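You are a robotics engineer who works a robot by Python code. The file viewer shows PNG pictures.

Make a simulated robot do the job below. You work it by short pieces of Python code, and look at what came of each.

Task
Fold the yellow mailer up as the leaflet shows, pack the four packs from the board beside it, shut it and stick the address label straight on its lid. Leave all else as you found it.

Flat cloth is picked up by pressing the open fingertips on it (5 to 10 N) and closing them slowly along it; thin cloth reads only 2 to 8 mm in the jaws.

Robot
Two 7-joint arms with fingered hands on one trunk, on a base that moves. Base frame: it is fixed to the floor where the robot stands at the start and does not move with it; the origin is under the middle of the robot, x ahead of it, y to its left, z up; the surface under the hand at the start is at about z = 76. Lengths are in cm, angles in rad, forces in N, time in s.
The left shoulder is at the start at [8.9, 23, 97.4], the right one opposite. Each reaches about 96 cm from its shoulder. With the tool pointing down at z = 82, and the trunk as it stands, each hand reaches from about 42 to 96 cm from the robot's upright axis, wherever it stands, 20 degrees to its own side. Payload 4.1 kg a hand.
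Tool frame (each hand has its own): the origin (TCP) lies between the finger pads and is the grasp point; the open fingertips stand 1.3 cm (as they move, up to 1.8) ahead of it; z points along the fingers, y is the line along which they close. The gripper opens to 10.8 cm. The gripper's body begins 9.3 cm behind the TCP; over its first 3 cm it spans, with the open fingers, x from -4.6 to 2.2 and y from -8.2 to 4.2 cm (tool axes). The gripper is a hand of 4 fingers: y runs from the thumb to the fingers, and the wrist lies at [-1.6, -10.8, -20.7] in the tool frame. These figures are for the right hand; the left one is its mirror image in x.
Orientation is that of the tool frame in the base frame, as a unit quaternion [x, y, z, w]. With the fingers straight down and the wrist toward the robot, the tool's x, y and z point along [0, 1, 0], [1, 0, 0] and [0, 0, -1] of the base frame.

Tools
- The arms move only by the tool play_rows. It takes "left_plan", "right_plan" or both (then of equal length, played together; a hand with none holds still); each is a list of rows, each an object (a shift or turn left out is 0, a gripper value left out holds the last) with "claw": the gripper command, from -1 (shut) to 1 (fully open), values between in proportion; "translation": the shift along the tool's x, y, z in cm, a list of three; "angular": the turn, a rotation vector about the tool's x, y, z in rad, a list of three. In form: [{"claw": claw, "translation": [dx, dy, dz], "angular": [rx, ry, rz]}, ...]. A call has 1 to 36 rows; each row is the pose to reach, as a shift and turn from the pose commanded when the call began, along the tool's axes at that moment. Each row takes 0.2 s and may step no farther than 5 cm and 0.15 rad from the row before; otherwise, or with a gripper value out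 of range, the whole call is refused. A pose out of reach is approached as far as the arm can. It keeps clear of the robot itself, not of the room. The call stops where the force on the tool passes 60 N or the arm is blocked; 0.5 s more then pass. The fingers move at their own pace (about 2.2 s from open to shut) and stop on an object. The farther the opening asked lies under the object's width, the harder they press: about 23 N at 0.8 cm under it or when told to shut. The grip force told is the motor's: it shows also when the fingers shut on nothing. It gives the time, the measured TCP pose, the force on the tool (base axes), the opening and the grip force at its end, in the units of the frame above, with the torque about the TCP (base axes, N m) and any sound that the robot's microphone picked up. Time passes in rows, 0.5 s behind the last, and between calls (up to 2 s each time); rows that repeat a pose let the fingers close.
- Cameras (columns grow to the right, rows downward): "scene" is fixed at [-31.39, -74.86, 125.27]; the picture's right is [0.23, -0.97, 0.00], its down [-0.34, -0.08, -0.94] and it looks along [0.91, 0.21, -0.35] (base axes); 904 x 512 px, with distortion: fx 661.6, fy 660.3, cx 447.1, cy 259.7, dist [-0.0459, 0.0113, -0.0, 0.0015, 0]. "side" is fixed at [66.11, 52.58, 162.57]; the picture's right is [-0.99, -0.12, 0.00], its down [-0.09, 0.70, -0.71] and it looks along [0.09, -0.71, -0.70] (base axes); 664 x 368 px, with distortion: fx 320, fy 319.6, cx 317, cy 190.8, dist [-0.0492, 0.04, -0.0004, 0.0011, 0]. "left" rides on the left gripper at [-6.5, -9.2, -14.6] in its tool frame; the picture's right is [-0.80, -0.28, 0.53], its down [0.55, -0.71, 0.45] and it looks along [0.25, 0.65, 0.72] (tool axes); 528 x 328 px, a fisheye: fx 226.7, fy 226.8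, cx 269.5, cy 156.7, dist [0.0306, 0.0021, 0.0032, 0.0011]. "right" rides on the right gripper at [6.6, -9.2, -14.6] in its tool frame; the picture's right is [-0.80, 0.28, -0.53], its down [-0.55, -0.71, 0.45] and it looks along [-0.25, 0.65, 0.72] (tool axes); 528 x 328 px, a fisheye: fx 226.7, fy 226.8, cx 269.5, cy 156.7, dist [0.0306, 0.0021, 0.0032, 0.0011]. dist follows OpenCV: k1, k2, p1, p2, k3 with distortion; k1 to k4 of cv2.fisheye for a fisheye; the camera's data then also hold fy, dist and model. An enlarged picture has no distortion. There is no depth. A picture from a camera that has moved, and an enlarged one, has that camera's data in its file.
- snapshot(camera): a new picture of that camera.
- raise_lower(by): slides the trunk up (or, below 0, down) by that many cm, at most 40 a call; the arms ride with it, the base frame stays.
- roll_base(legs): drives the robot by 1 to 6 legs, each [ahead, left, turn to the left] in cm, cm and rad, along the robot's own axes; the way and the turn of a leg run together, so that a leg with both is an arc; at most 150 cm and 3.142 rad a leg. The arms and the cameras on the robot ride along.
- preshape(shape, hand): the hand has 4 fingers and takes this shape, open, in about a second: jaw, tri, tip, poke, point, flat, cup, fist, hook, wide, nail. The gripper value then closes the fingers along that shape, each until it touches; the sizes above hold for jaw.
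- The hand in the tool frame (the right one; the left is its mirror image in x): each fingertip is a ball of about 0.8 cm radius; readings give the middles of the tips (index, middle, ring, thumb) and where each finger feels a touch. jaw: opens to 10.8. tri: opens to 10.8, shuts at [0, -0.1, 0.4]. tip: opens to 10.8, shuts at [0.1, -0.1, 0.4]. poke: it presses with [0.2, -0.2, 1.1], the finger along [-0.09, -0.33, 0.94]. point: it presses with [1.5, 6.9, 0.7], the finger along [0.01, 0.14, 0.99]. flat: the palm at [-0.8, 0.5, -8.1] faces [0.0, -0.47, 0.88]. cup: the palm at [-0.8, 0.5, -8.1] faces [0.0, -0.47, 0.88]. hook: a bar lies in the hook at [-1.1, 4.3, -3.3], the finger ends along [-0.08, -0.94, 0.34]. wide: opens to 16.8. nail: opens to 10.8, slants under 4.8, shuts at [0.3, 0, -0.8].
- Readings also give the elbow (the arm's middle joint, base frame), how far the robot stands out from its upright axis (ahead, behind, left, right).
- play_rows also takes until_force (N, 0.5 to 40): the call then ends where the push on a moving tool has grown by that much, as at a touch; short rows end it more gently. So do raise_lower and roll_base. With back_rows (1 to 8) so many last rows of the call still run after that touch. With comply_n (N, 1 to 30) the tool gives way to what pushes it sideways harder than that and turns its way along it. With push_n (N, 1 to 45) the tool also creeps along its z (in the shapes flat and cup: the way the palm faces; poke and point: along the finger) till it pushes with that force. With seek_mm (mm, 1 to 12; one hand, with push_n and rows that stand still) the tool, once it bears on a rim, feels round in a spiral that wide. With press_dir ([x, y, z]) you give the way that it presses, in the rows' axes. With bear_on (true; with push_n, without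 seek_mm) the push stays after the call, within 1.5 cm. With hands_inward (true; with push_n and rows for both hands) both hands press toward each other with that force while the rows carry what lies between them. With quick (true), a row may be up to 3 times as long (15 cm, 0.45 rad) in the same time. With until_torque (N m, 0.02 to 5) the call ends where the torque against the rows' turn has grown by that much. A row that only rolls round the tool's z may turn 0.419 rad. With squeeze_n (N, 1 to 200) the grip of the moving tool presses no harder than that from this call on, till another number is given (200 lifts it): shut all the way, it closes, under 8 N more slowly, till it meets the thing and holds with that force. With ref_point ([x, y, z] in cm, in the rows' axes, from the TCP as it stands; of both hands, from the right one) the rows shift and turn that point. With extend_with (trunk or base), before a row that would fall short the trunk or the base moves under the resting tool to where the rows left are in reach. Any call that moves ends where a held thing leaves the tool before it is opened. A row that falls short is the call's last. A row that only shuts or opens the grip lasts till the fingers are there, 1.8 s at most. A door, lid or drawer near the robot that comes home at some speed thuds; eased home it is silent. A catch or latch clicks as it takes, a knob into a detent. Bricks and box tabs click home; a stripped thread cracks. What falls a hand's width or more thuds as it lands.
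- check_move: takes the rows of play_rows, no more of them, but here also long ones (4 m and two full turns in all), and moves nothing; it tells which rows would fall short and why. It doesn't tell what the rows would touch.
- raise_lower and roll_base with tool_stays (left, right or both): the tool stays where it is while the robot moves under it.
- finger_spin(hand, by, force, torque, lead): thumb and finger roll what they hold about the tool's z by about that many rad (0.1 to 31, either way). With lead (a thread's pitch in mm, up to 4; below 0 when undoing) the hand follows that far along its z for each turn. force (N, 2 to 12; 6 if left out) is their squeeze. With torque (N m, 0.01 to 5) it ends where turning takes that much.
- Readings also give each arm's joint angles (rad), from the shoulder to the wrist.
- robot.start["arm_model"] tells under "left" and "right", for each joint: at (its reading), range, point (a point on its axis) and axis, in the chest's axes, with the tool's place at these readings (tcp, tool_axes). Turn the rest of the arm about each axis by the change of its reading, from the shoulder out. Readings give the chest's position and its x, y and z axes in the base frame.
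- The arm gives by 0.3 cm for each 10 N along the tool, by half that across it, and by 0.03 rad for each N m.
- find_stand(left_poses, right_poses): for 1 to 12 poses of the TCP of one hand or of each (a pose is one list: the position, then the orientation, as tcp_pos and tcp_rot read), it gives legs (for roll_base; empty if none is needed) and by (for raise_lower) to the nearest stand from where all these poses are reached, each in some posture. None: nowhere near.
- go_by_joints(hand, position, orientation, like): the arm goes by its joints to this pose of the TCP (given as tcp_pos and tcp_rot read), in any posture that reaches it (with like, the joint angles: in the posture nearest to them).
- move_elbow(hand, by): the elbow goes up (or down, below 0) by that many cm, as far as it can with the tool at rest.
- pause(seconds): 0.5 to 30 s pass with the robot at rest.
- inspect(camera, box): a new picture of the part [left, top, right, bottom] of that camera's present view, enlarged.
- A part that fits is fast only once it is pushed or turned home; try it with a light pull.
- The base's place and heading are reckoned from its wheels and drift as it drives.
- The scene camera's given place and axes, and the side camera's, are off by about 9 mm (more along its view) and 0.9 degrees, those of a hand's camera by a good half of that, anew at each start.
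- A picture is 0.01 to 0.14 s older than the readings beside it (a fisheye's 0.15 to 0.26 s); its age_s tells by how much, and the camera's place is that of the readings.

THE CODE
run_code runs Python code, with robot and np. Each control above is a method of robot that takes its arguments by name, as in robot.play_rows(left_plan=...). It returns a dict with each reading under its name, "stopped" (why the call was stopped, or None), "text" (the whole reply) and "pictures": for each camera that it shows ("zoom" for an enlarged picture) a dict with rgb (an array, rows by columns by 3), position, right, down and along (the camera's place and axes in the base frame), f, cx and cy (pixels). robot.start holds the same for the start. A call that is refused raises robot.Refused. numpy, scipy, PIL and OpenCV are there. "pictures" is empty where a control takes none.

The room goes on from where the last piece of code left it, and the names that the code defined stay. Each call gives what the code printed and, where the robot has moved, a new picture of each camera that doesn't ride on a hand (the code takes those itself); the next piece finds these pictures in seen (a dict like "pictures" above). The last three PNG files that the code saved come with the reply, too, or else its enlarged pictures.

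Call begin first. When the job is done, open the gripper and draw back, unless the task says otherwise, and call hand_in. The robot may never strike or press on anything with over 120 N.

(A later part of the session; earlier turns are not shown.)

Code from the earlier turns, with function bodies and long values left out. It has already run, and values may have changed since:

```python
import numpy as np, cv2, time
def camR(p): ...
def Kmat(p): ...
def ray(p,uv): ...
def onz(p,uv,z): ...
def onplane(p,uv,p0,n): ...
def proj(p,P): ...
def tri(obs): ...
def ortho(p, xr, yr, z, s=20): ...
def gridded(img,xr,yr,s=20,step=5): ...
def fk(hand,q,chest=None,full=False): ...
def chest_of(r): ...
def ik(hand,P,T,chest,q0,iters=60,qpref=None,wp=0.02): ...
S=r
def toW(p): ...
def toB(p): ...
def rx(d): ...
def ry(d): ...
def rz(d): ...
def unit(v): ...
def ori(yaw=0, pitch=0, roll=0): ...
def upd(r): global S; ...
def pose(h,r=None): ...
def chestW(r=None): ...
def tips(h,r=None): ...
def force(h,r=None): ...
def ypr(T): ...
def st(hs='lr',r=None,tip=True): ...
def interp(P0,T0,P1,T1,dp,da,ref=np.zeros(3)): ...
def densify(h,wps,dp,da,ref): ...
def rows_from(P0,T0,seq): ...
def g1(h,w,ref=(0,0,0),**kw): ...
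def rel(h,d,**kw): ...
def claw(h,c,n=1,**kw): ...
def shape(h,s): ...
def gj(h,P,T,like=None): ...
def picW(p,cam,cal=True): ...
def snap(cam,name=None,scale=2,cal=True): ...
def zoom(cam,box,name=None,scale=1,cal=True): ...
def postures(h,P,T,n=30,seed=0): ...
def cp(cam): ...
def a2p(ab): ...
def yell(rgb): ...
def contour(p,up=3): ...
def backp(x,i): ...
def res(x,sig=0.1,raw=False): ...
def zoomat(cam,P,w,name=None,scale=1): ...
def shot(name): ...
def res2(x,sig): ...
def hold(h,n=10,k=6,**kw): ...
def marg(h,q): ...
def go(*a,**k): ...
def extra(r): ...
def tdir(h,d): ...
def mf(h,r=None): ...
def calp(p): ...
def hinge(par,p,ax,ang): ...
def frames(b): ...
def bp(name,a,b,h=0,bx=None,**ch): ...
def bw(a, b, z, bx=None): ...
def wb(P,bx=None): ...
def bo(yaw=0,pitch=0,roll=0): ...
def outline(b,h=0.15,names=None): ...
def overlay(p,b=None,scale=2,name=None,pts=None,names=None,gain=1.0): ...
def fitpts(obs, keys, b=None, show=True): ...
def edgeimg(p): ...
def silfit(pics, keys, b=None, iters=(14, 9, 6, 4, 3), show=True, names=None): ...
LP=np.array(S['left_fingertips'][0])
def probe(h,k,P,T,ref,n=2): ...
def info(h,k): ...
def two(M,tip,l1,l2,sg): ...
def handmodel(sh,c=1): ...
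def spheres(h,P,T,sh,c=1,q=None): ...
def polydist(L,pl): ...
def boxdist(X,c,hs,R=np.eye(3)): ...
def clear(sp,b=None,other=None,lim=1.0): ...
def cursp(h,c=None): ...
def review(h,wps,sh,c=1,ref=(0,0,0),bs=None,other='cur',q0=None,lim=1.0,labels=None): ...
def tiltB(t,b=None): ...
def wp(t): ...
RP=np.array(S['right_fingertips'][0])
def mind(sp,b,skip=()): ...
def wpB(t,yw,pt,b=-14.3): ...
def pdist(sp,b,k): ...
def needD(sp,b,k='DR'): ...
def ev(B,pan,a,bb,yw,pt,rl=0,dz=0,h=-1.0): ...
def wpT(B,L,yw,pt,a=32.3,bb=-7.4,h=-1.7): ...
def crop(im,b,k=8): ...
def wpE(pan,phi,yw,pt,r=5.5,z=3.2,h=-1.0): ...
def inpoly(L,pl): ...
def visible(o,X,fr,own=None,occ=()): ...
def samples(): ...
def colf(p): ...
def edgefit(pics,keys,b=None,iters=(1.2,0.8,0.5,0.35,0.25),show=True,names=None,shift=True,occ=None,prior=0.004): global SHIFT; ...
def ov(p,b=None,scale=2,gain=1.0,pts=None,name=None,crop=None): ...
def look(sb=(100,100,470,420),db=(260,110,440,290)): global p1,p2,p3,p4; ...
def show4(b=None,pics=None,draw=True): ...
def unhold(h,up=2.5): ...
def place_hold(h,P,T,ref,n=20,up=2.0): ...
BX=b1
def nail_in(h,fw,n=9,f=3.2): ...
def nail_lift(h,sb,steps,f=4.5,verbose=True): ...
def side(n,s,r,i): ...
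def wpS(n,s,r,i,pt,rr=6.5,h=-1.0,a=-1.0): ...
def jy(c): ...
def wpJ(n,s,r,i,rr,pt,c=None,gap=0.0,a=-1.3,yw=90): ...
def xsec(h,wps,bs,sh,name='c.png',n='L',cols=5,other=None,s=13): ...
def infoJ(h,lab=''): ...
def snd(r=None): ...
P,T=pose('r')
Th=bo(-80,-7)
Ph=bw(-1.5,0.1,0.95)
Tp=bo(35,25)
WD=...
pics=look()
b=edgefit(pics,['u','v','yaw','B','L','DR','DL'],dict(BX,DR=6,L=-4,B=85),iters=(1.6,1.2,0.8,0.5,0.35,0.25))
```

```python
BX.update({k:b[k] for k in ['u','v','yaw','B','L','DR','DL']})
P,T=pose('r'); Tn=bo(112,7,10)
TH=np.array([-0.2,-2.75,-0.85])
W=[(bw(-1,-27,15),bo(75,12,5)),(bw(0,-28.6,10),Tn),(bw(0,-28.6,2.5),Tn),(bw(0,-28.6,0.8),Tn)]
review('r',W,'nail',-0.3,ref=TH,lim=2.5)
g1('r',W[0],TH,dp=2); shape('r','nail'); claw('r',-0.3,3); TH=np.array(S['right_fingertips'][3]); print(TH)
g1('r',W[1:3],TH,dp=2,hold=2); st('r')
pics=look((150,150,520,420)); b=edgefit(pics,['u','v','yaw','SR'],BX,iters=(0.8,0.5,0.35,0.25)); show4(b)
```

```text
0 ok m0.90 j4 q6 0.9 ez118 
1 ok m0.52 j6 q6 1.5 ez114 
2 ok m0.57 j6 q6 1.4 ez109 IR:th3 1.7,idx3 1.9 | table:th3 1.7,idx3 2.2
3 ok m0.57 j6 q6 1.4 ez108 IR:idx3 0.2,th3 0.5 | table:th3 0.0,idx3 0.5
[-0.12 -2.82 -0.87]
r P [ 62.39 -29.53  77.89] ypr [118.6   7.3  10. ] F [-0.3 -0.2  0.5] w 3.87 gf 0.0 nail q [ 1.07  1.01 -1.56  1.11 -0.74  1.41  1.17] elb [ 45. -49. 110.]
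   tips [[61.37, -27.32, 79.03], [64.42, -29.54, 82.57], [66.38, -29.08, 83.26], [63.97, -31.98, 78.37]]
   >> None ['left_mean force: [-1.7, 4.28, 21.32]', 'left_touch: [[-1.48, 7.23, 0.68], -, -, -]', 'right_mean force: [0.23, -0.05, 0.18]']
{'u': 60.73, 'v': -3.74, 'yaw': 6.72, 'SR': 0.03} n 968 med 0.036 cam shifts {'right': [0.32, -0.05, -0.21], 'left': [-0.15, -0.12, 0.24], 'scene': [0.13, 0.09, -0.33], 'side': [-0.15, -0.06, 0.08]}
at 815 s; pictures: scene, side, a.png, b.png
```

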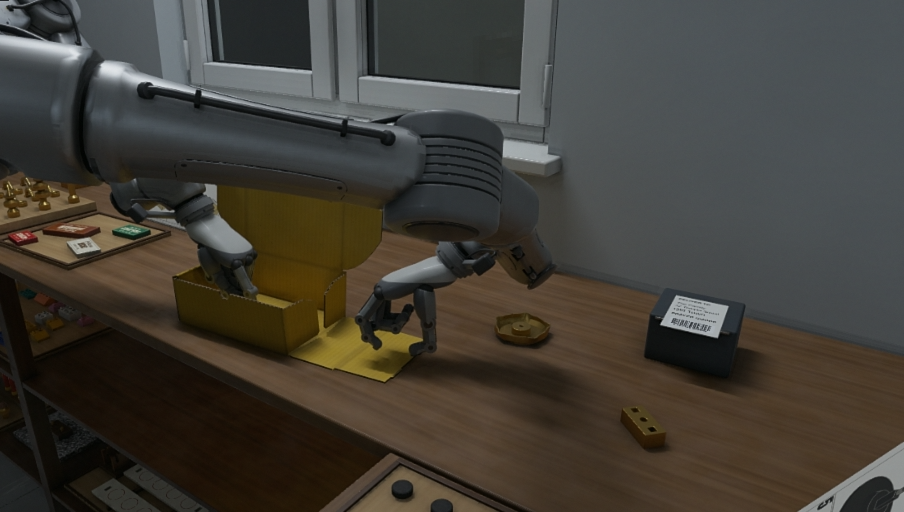

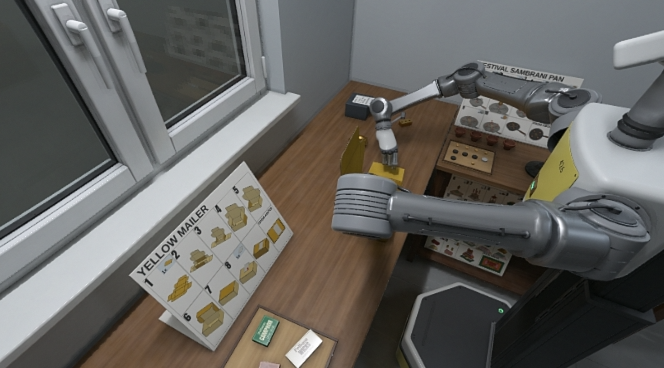

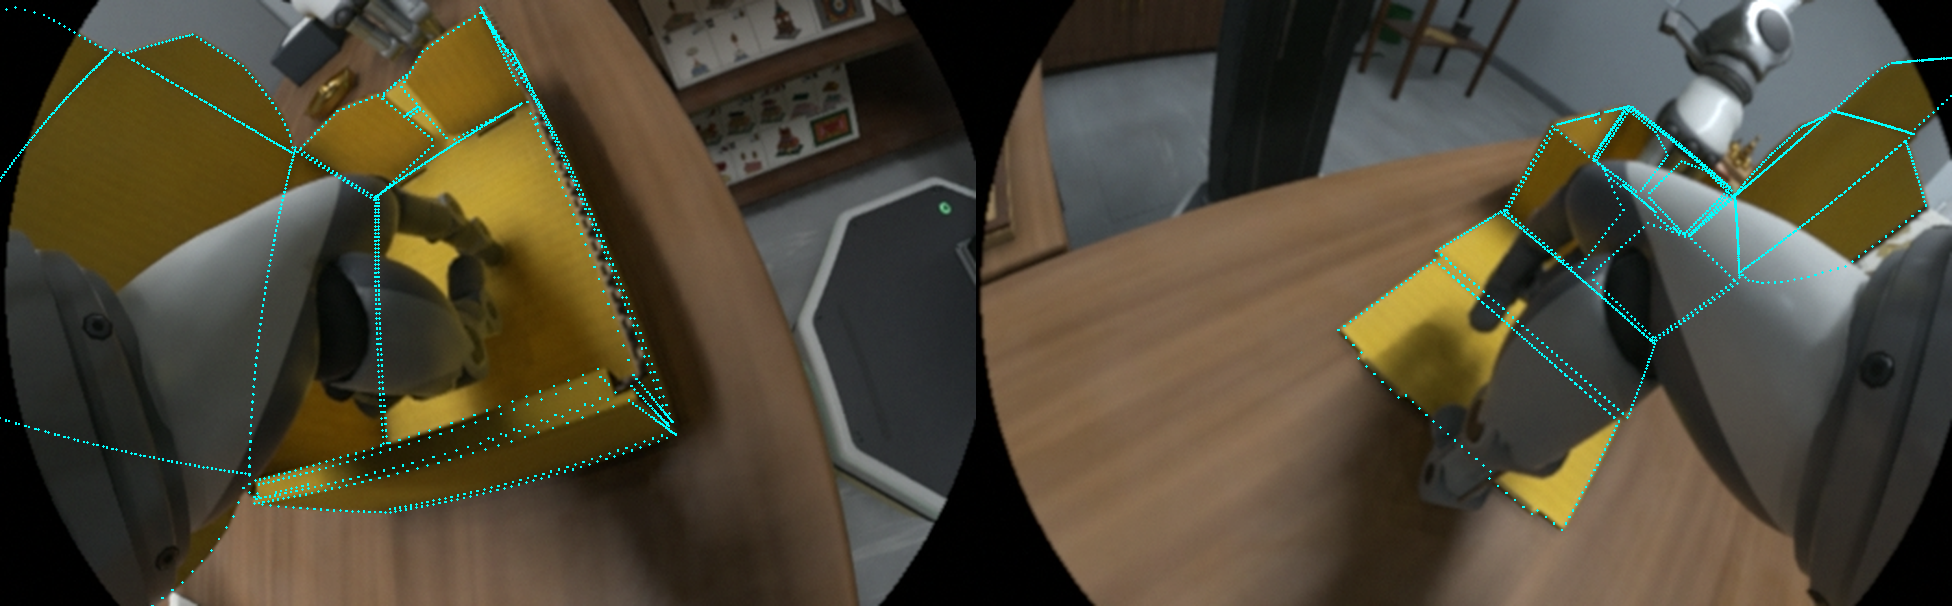

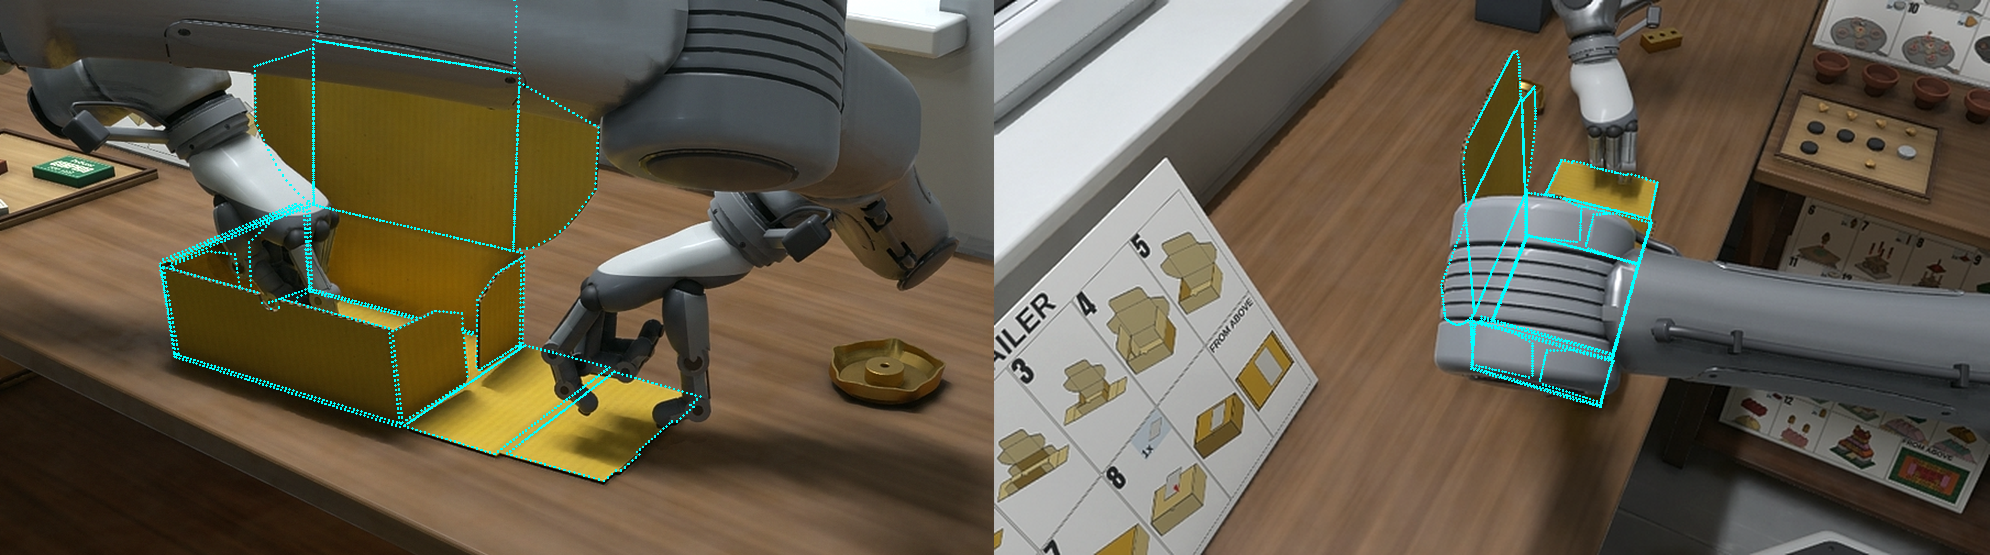

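```python
BX.update({k:b[k] for k in ['u','v','yaw']})
g1('r',(bw(0,-28.75,1.8),Tn),TH,dp=1,hold=1)
g1('r',(bw(0,-28.75,0.2),Tn),TH,dp=0.25,until_force=1.5); info('r',3); print(S['right_touch'])
fw=rz(BX['yaw'])@np.array([0,1.,0])
print(nail_in('r',fw))
z3=zoomat('scene',bw(0,-27,1.5),14,'c.png',1.2)
```

```text
tip [  0.12 -28.71   0.79] F [-0.4  0.2  0.5] other [-3.1  4.2 22.8] c [-0.04  0.84 -0.87] stopped in row 7 (right hand): the force on the tool changed by as much as was asked; the commanded pose now lies on the row's line, as far along as the tool got
[None, None, None, [-0.63, -2.16, 0.01]]
tip [  0.09 -28.75   0.83] F [ 0.6 -0.2  2.4] other [-2.7  3.4 21.6] c [ 0.05  0.73 -0.84] 
tip [  0.15 -28.5    0.83] F [-0.3 -0.5  2.3] other [-2.6  4.7 22. ] c [-0.02  0.78 -0.82] 
tip [ -0.02 -28.35   0.9 ] F [-0.4 -0.8  1.9] other [-2.2  3.8 21.8] c [ 0.03  0.75 -0.98] 
tip [  0.01 -28.06   0.77] F [ 0.2 -0.5  1.4] other [-2.4  3.4 21.6] c [-0.01  0.7  -0.97] 
tip [ -0.03 -27.98   0.78] F [-0.9 -3.4  2.5] other [-2.4  3.6 21.9] c [ 0.02  0.69 -0.76] 
True
at 824 s; pictures: scene, side, c.png
```

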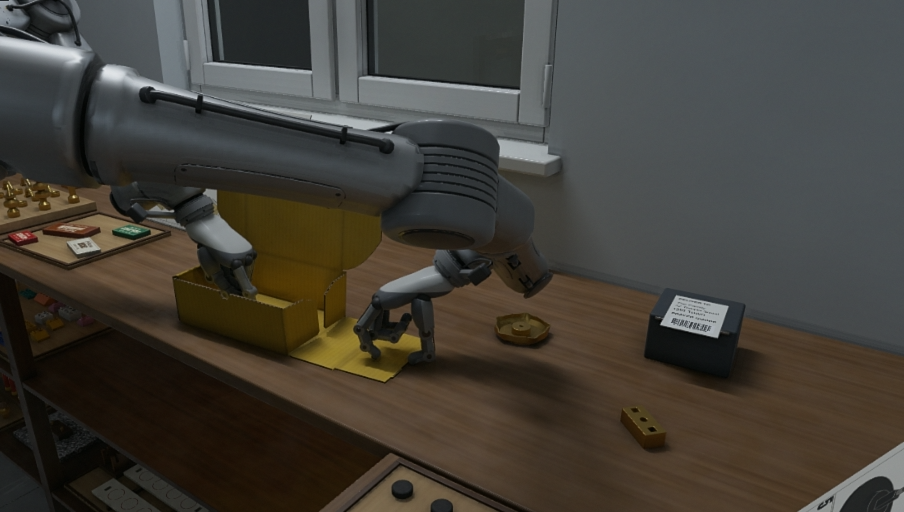

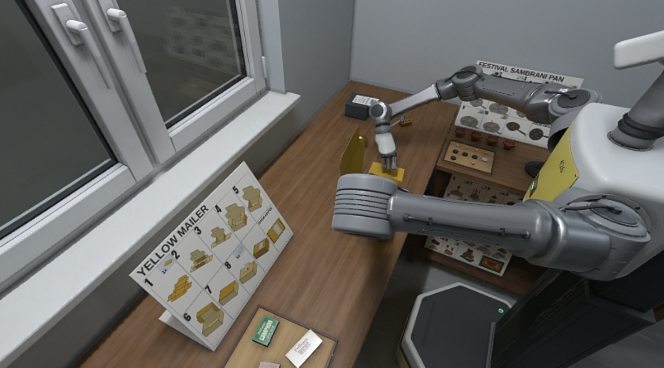

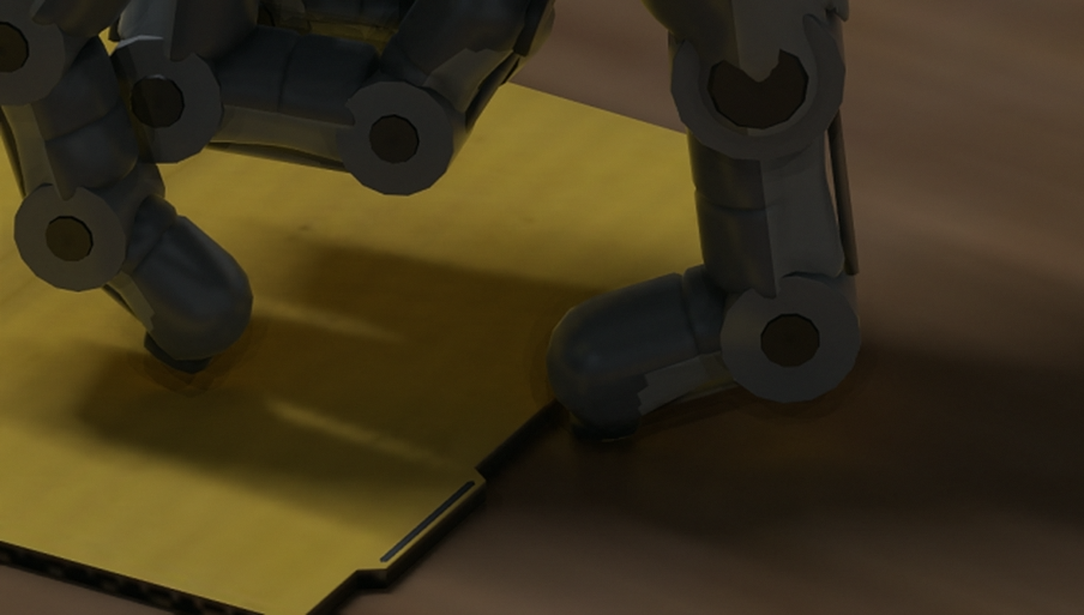

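```python
ok=nail_lift('r',-1,[0.3,0.3,0.4,0.6,0.9,1.2],4); print(ok,S['right_touch'])
z3=zoomat('scene',bw(0,-24,3),24,'c.png',1.2)
```

```text
tip [  0.08 -27.91   0.89] th 1 R 15.98 perp 0.3 along 3.7
tip [ -0.02 -27.96   1.2 ] th 2 R 16.04 perp 0.4 along 4.8
tip [  0.01 -28.04   1.69] th 3 R 16.13 perp -0.2 along 3.8
tip [ -0.09 -27.95   2.33] th 5 R 16.10 perp 0.4 along 3.5
tip [  0.03 -27.87   3.23] th 9 R 16.14 perp -0.0 along 4.0
tip [  0.03 -27.41   4.43] th 13 R 15.91 perp 0.3 along 4.1
True [None, None, None, [-0.56, -2.13, -0.1]]
at 834 s; pictures: scene, side, c.png
```

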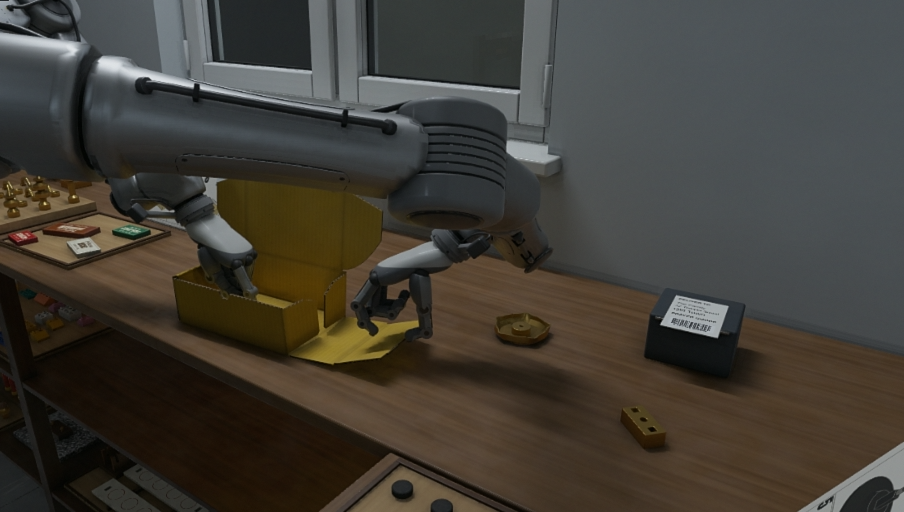

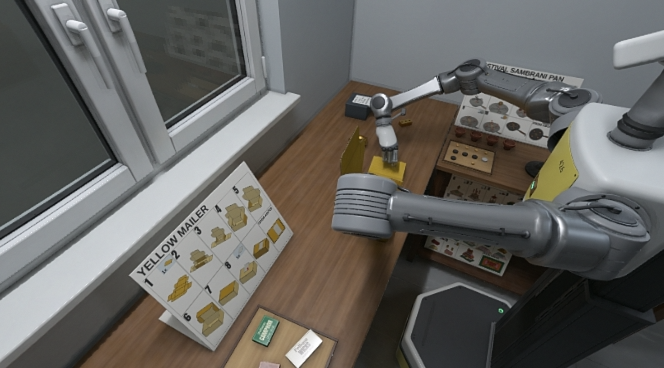

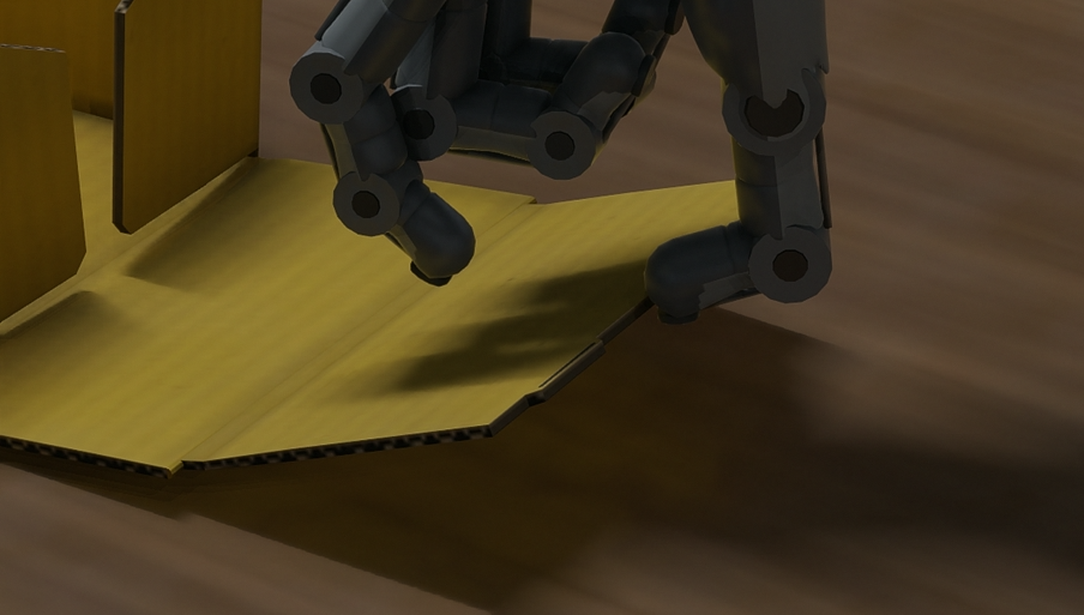

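```python
ok=nail_lift('r',-1,[1.3]*6,f=3); print(ok,clear(cursp('r'),lim=3))
if ok: ok=nail_lift('r',-1,[1.3]*4,f=2); print(ok,clear(cursp('r'),lim=3))
pics=look((130,130,500,400)); b=edgefit(pics,['u','v','yaw','SR','RR','IR'],dict(BX,SR=42,RR=18,IR=14),iters=(2.5,1.6,1.2,0.8,0.5,0.35,0.25)); show4(b)
```

```text
tip [  0.11 -27.11   5.6 ] th 18 R 15.94 perp 0.4 along 3.4
tip [ -0.06 -26.54   6.8 ] th 22 R 15.81 perp 0.6 along 2.2
tip [ -0.02 -25.98   7.9 ] th 27 R 15.77 perp 0.6 along 2.5
tip [  0.03 -25.12   9.01] th 32 R 15.57 perp 0.3 along 2.4
tip [ -0.06 -24.29  10.02] th 37 R 15.45 perp 0.6 along 1.9
tip [ -0.07 -23.35  10.98] th 42 R 15.33 perp 0.6 along 2.5
True 
tip [  0.08 -22.39  11.74] th 46 R 15.17 perp 0.8 along 1.6
tip [  0.12 -21.53  12.61] th 51 R 15.26 perp 0.4 along 2.1
tip [ -0.03 -20.35  13.41] th 56 R 15.20 perp 0.6 along 1.7
tip [ -0.05 -19.06  13.79] th 61 R 14.86 perp 0.4 along 2.0
True 
{'u': 60.76, 'v': -3.61, 'yaw': 6.84, 'SR': 42.17, 'RR': 35.98, 'IR': 2.82} n 934 med 0.035 cam shifts {'right': [0.31, 0.02, -0.28], 'left': [-0.18, 0.04, 0.27], 'scene': [0.06, 0.0, -0.32], 'side': [-0.08, -0.01, 0.02]}
at 851 s; pictures: scene, side, a.png, b.png
```

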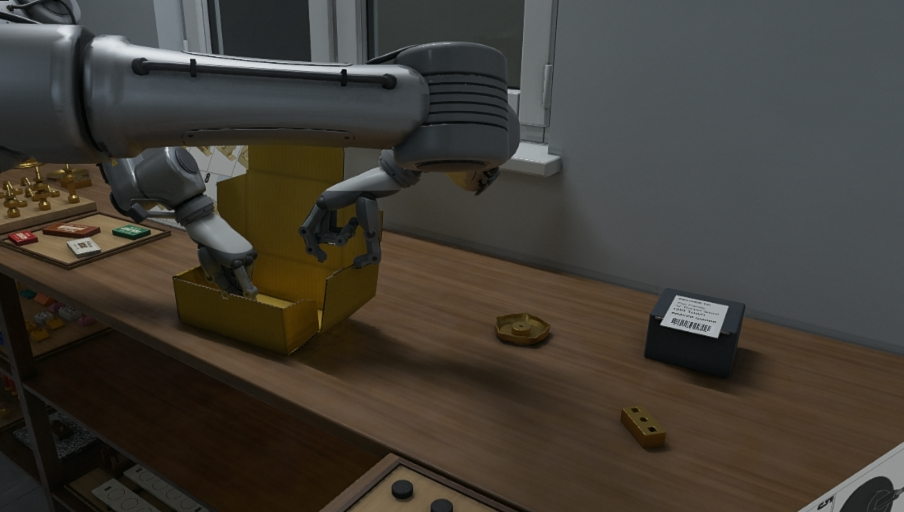

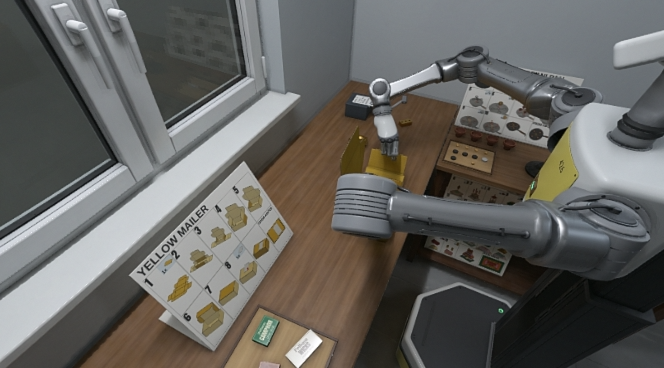

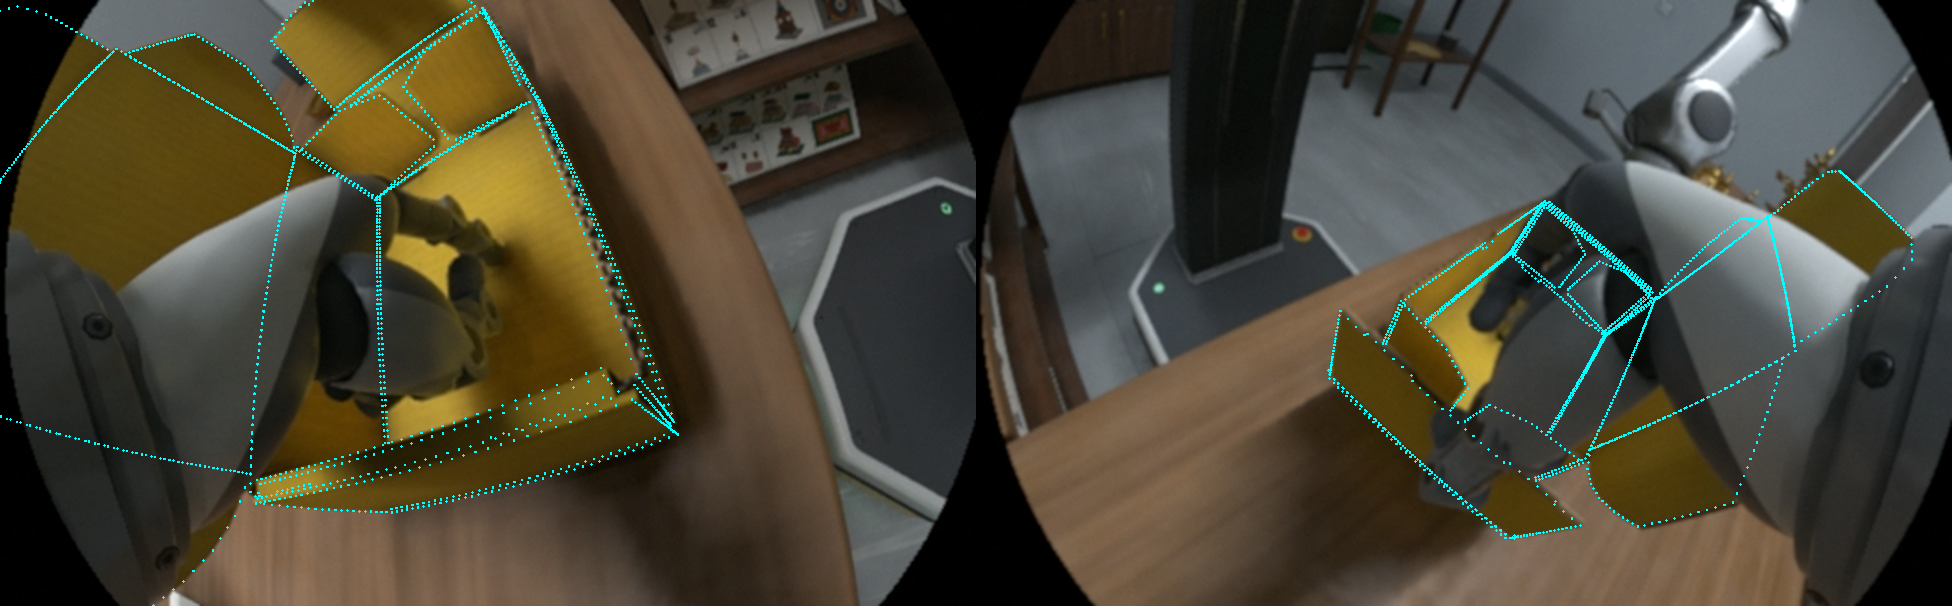

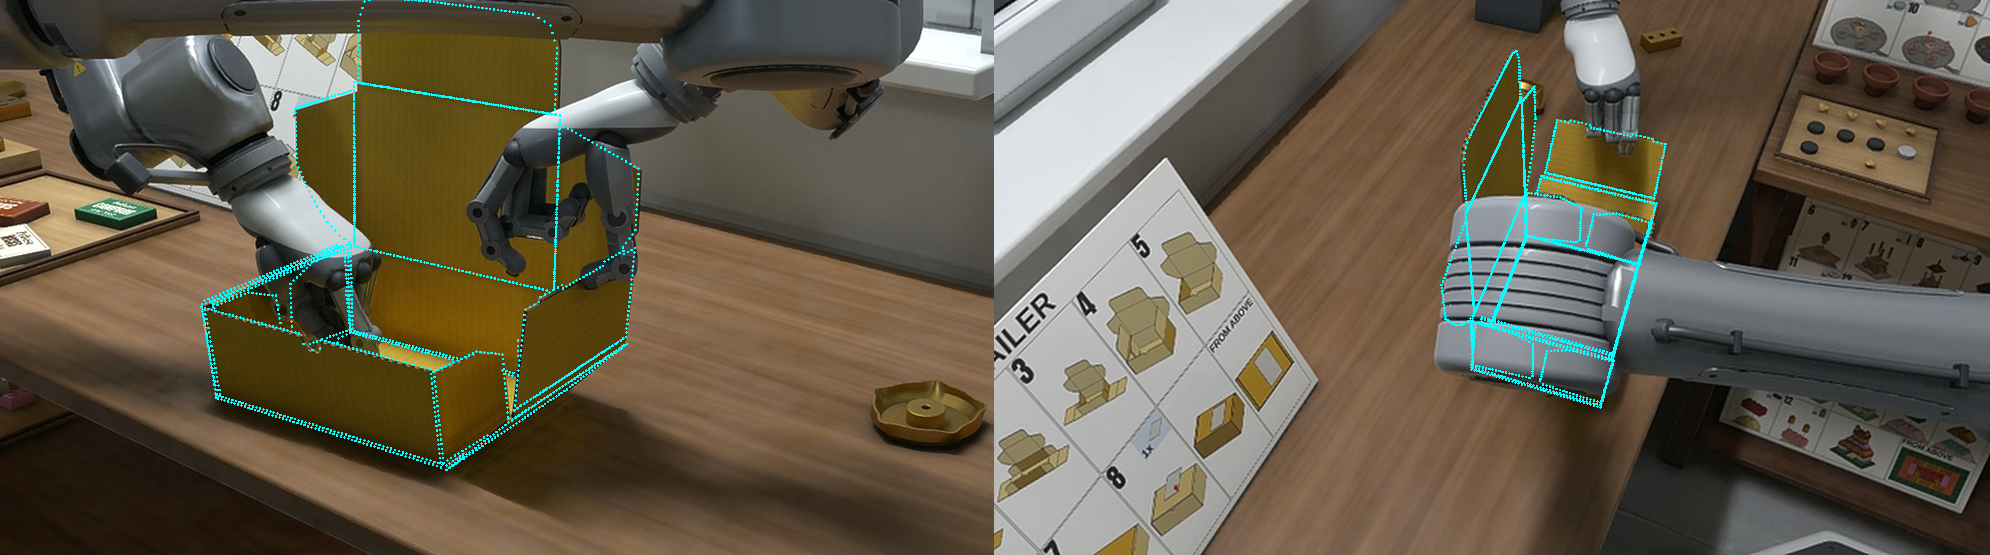

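```python
BX.update({k:b[k] for k in ['u','v','yaw']})
def arcp(sb,th,R,a=0): return bw(a,sb*(11.93+R*np.cos(np.radians(th))),0.75+R*np.sin(np.radians(th)))
for th,R_ in [(55,15.3),(48,15.6),(41,15.9),(34,16.3),(30,17.3)]:
    g1('r',(arcp(-1,th,R_),Tn),TH,dp=0.6,hold=1); info('r',3)
Tq=bo(88,18)
g1('r',(bw(-1,-28.4,13),Tq),TH,dp=1.5); claw('r',0,3); TH=np.array(S['right_fingertips'][3]); print(TH)
pics=look((130,130,500,400)); b=edgefit(pics,['u','v','yaw','SR','RR','IR'],dict(BX,SR=20,RR=10,IR=6),iters=(2.5,1.6,1.2,0.8,0.5,0.35,0.25)); show4(b)
```

```text
tip [  0.02 -20.81  13.38] F [-0.5 -1.3  0.4] other [-1.2  2.6 21.9] c [-0.14  0.53 -0.43] 
tip [  0.06 -22.24  12.39] F [-0.4 -2.2  1.3] other [-1.4  2.4 21.9] c [-0.04  0.57 -0.48] 
tip [ -0.23 -23.82  11.34] F [-0.1 -0.7 -0.1] other [-1.7  2.5 21.7] c [-0.02  0.74 -0.73] 
tip [ -0.09 -25.29   9.84] F [ 0.4 -0.2  0.3] other [-2.2  0.5 21.3] c None 
tip [ -0.02 -27.     9.34] F [-0.5 -0.1  0.2] other [-1.9  3.4 21.9] c None 
[-0.23 -3.45 -0.63]
{'u': 60.74, 'v': -3.76, 'yaw': 6.8, 'SR': 21.69, 'RR': 13.7, 'IR': -0.06} n 1117 med 0.038 cam shifts {'right': [0.25, -0.18, -0.01], 'left': [-0.28, -0.11, 0.21], 'scene': [0.13, 0.09, -0.36], 'side': [-0.12, -0.05, 0.03]}
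at 860 s; pictures: scene, side, a.png, b.png
```

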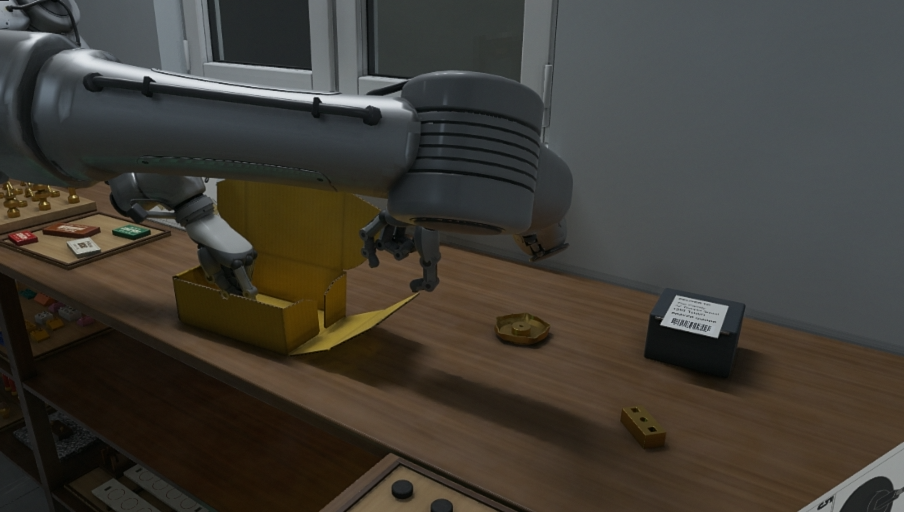

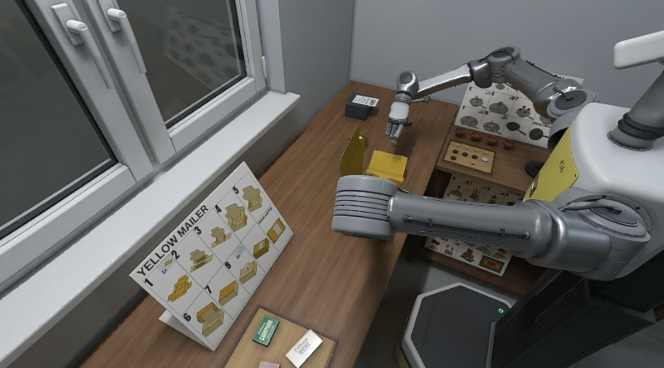

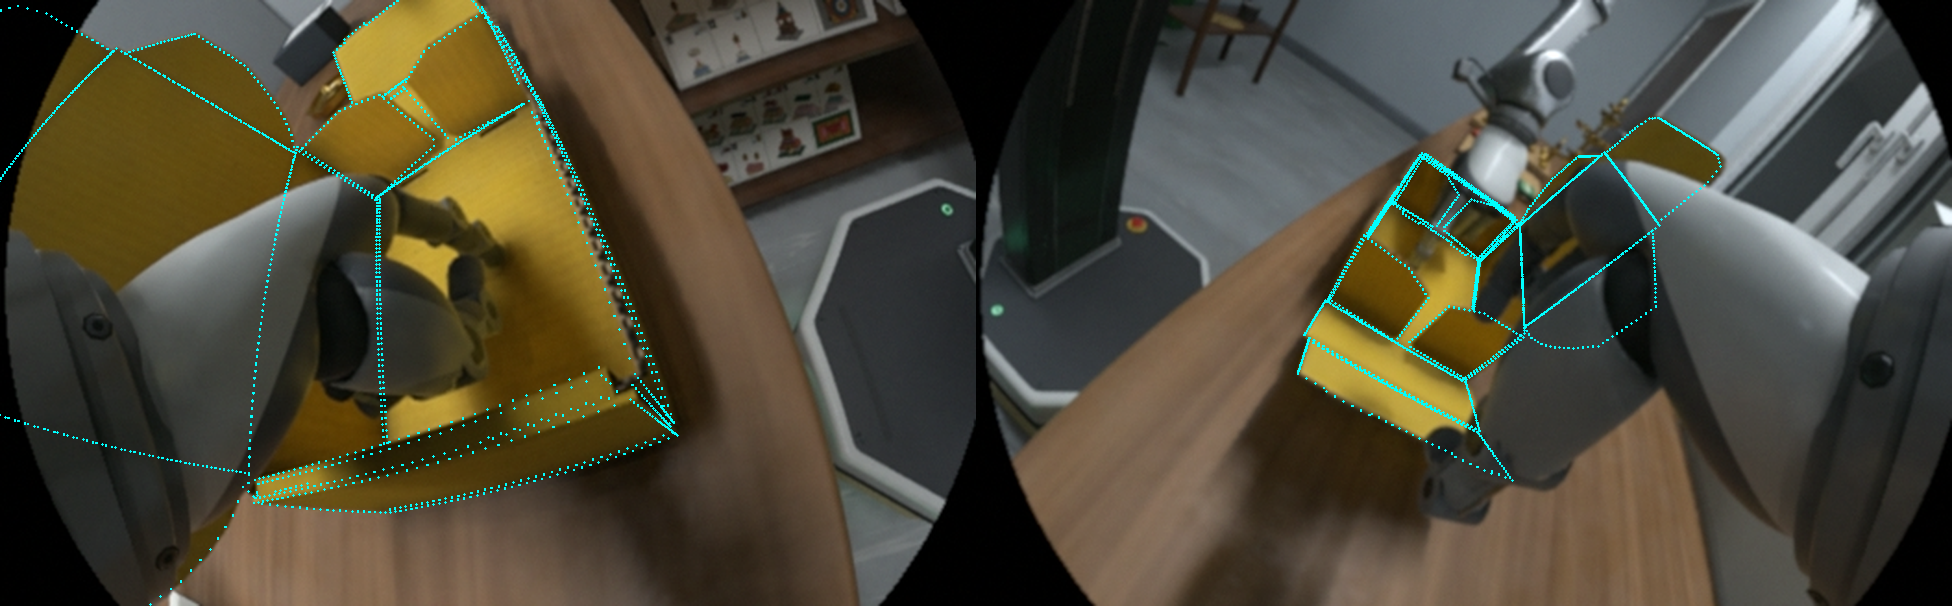

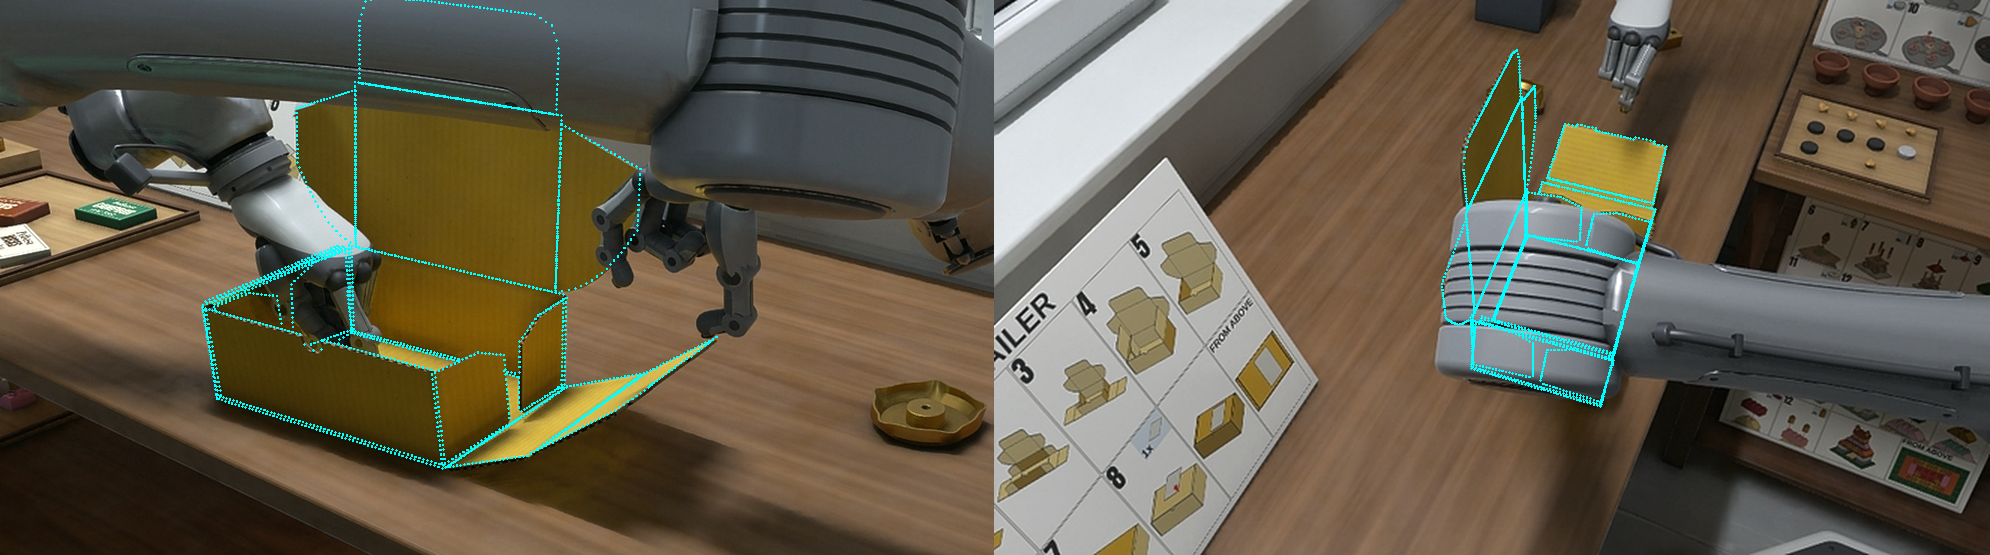

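```python
BX.update({k:b[k] for k in ['u','v','yaw','SR']}); BX.update(RR=9,IR=4.6)
pr=[(21,9,4,18),(28,13,8,18),(40,15,10,15),(53,16,11,12),(66,17,12,10),(78,17,12,8),(88,18,12,5),(90,27,16,5),(90,34,20,5)]
W0=(bw(-1,-28.4,5.6),Tq); W=[wpS('R',*p) for p in pr]
review('r',[W0]+W,'nail',0,ref=TH,bs=[BX]+[dict(BX,**side('R',*p[:3])) for p in pr],lim=1.5)
g1('r',W0,TH,dp=1.2,hold=1); info('r',3)
for p,w in zip(pr[:7],W[:7]):
    g1('r',w,TH,dp=0.8,hold=2); info('r',3)
    if np.linalg.norm(mf('r'))>4: break
pics=look((130,130,500,400)); b=edgefit(pics,['u','v','yaw','SR','RR','B','L','DR'],dict(BX,**side('R',*p[:3])),iters=(1.6,1.2,0.8,0.5,0.35,0.25)); show4(b)
```

```text
0 ok m0.94 j6 q6 1.1 ez110 IR:idx3 0.9,mid2 1.1
1 ok m1.00 j6 q6 1.0 ez110 IR:th3 0.0,th2 1.0
2 ok m0.99 j4 q6 1.0 ez111 IR:th3 0.0,th2 1.3
3 ok m0.90 j4 q6 0.9 ez113 IR:th3 0.0
4 ok m0.84 j4 q6 0.9 ez114 IR:th3 -0.0
5 ok m0.79 j4 q6 0.8 ez115 IR:th3 -0.0
6 ok m0.77 j4 q6 0.8 ez116 IR:th3 -0.0
7 ok m0.76 j4 q6 0.8 ez117 IR:th3 -0.0
8 ok m0.76 j4 q6 0.7 ez117 IR:th3 -0.0
9 ok m0.77 j4 q6 0.7 ez116 IR:th3 -0.0 | OTHER:idx3 0.7,idx2 1.4
tip [ -1.05 -28.35   5.7 ] F [-0.4  0.6  0.1] other [-1.4  2.  22.4] c None 
tip [ -0.93 -25.25   5.91] F [-0.1  0.2 -0. ] other [-1.6  2.8 23.1] c None 
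tip [ -1.02 -23.79   8.63] F [0.1 0.  0. ] other [-1.6  2.1 22.5] c [-0.1   0.41  0.5 ] 
tip [ -0.95 -21.25  11.15] F [ 0.1 -0.3 -0.6] other [-1.1  2.4 23. ] c [-0.19  0.61  0.35] 
tip [ -0.96 -18.77  13.15] F [ 0.  -0.4 -0.7] other [-1.8  2.2 22.9] c [-0.17  0.81  0.1 ] 
tip [ -1.1  -14.89  14.51] F [ 0.  -0.6 -0.4] other [-1.1  2.1 22.5] c [-0.11  0.73 -0.01] 
tip [ -0.77 -11.98  14.9 ] F [-0.3 -0.5  0. ] other [-1.3  1.4 22.4] c [-0.15  0.7  -0.15] 
tip [-1.03 -9.44 14.87] F [ 0.3 -0.8 -0. ] other [-1.3  2.3 22.8] c [-0.16  0.85 -0.22] 
{'u': 60.77, 'v': -3.65, 'yaw': 6.94, 'SR': 89.28, 'RR': 13.64, 'B': 83.28, 'L': -0.39, 'DR': -2.6} n 1131 med 0.038 cam shifts {'right': [0.62, 0.04, -0.5], 'left': [-0.3, 0.02, 0.35], 'scene': [0.01, 0.07, -0.2], 'side': [-0.07, -0.07, 0.05]}
at 873 s; pictures: scene, side, a.png, b.png
```

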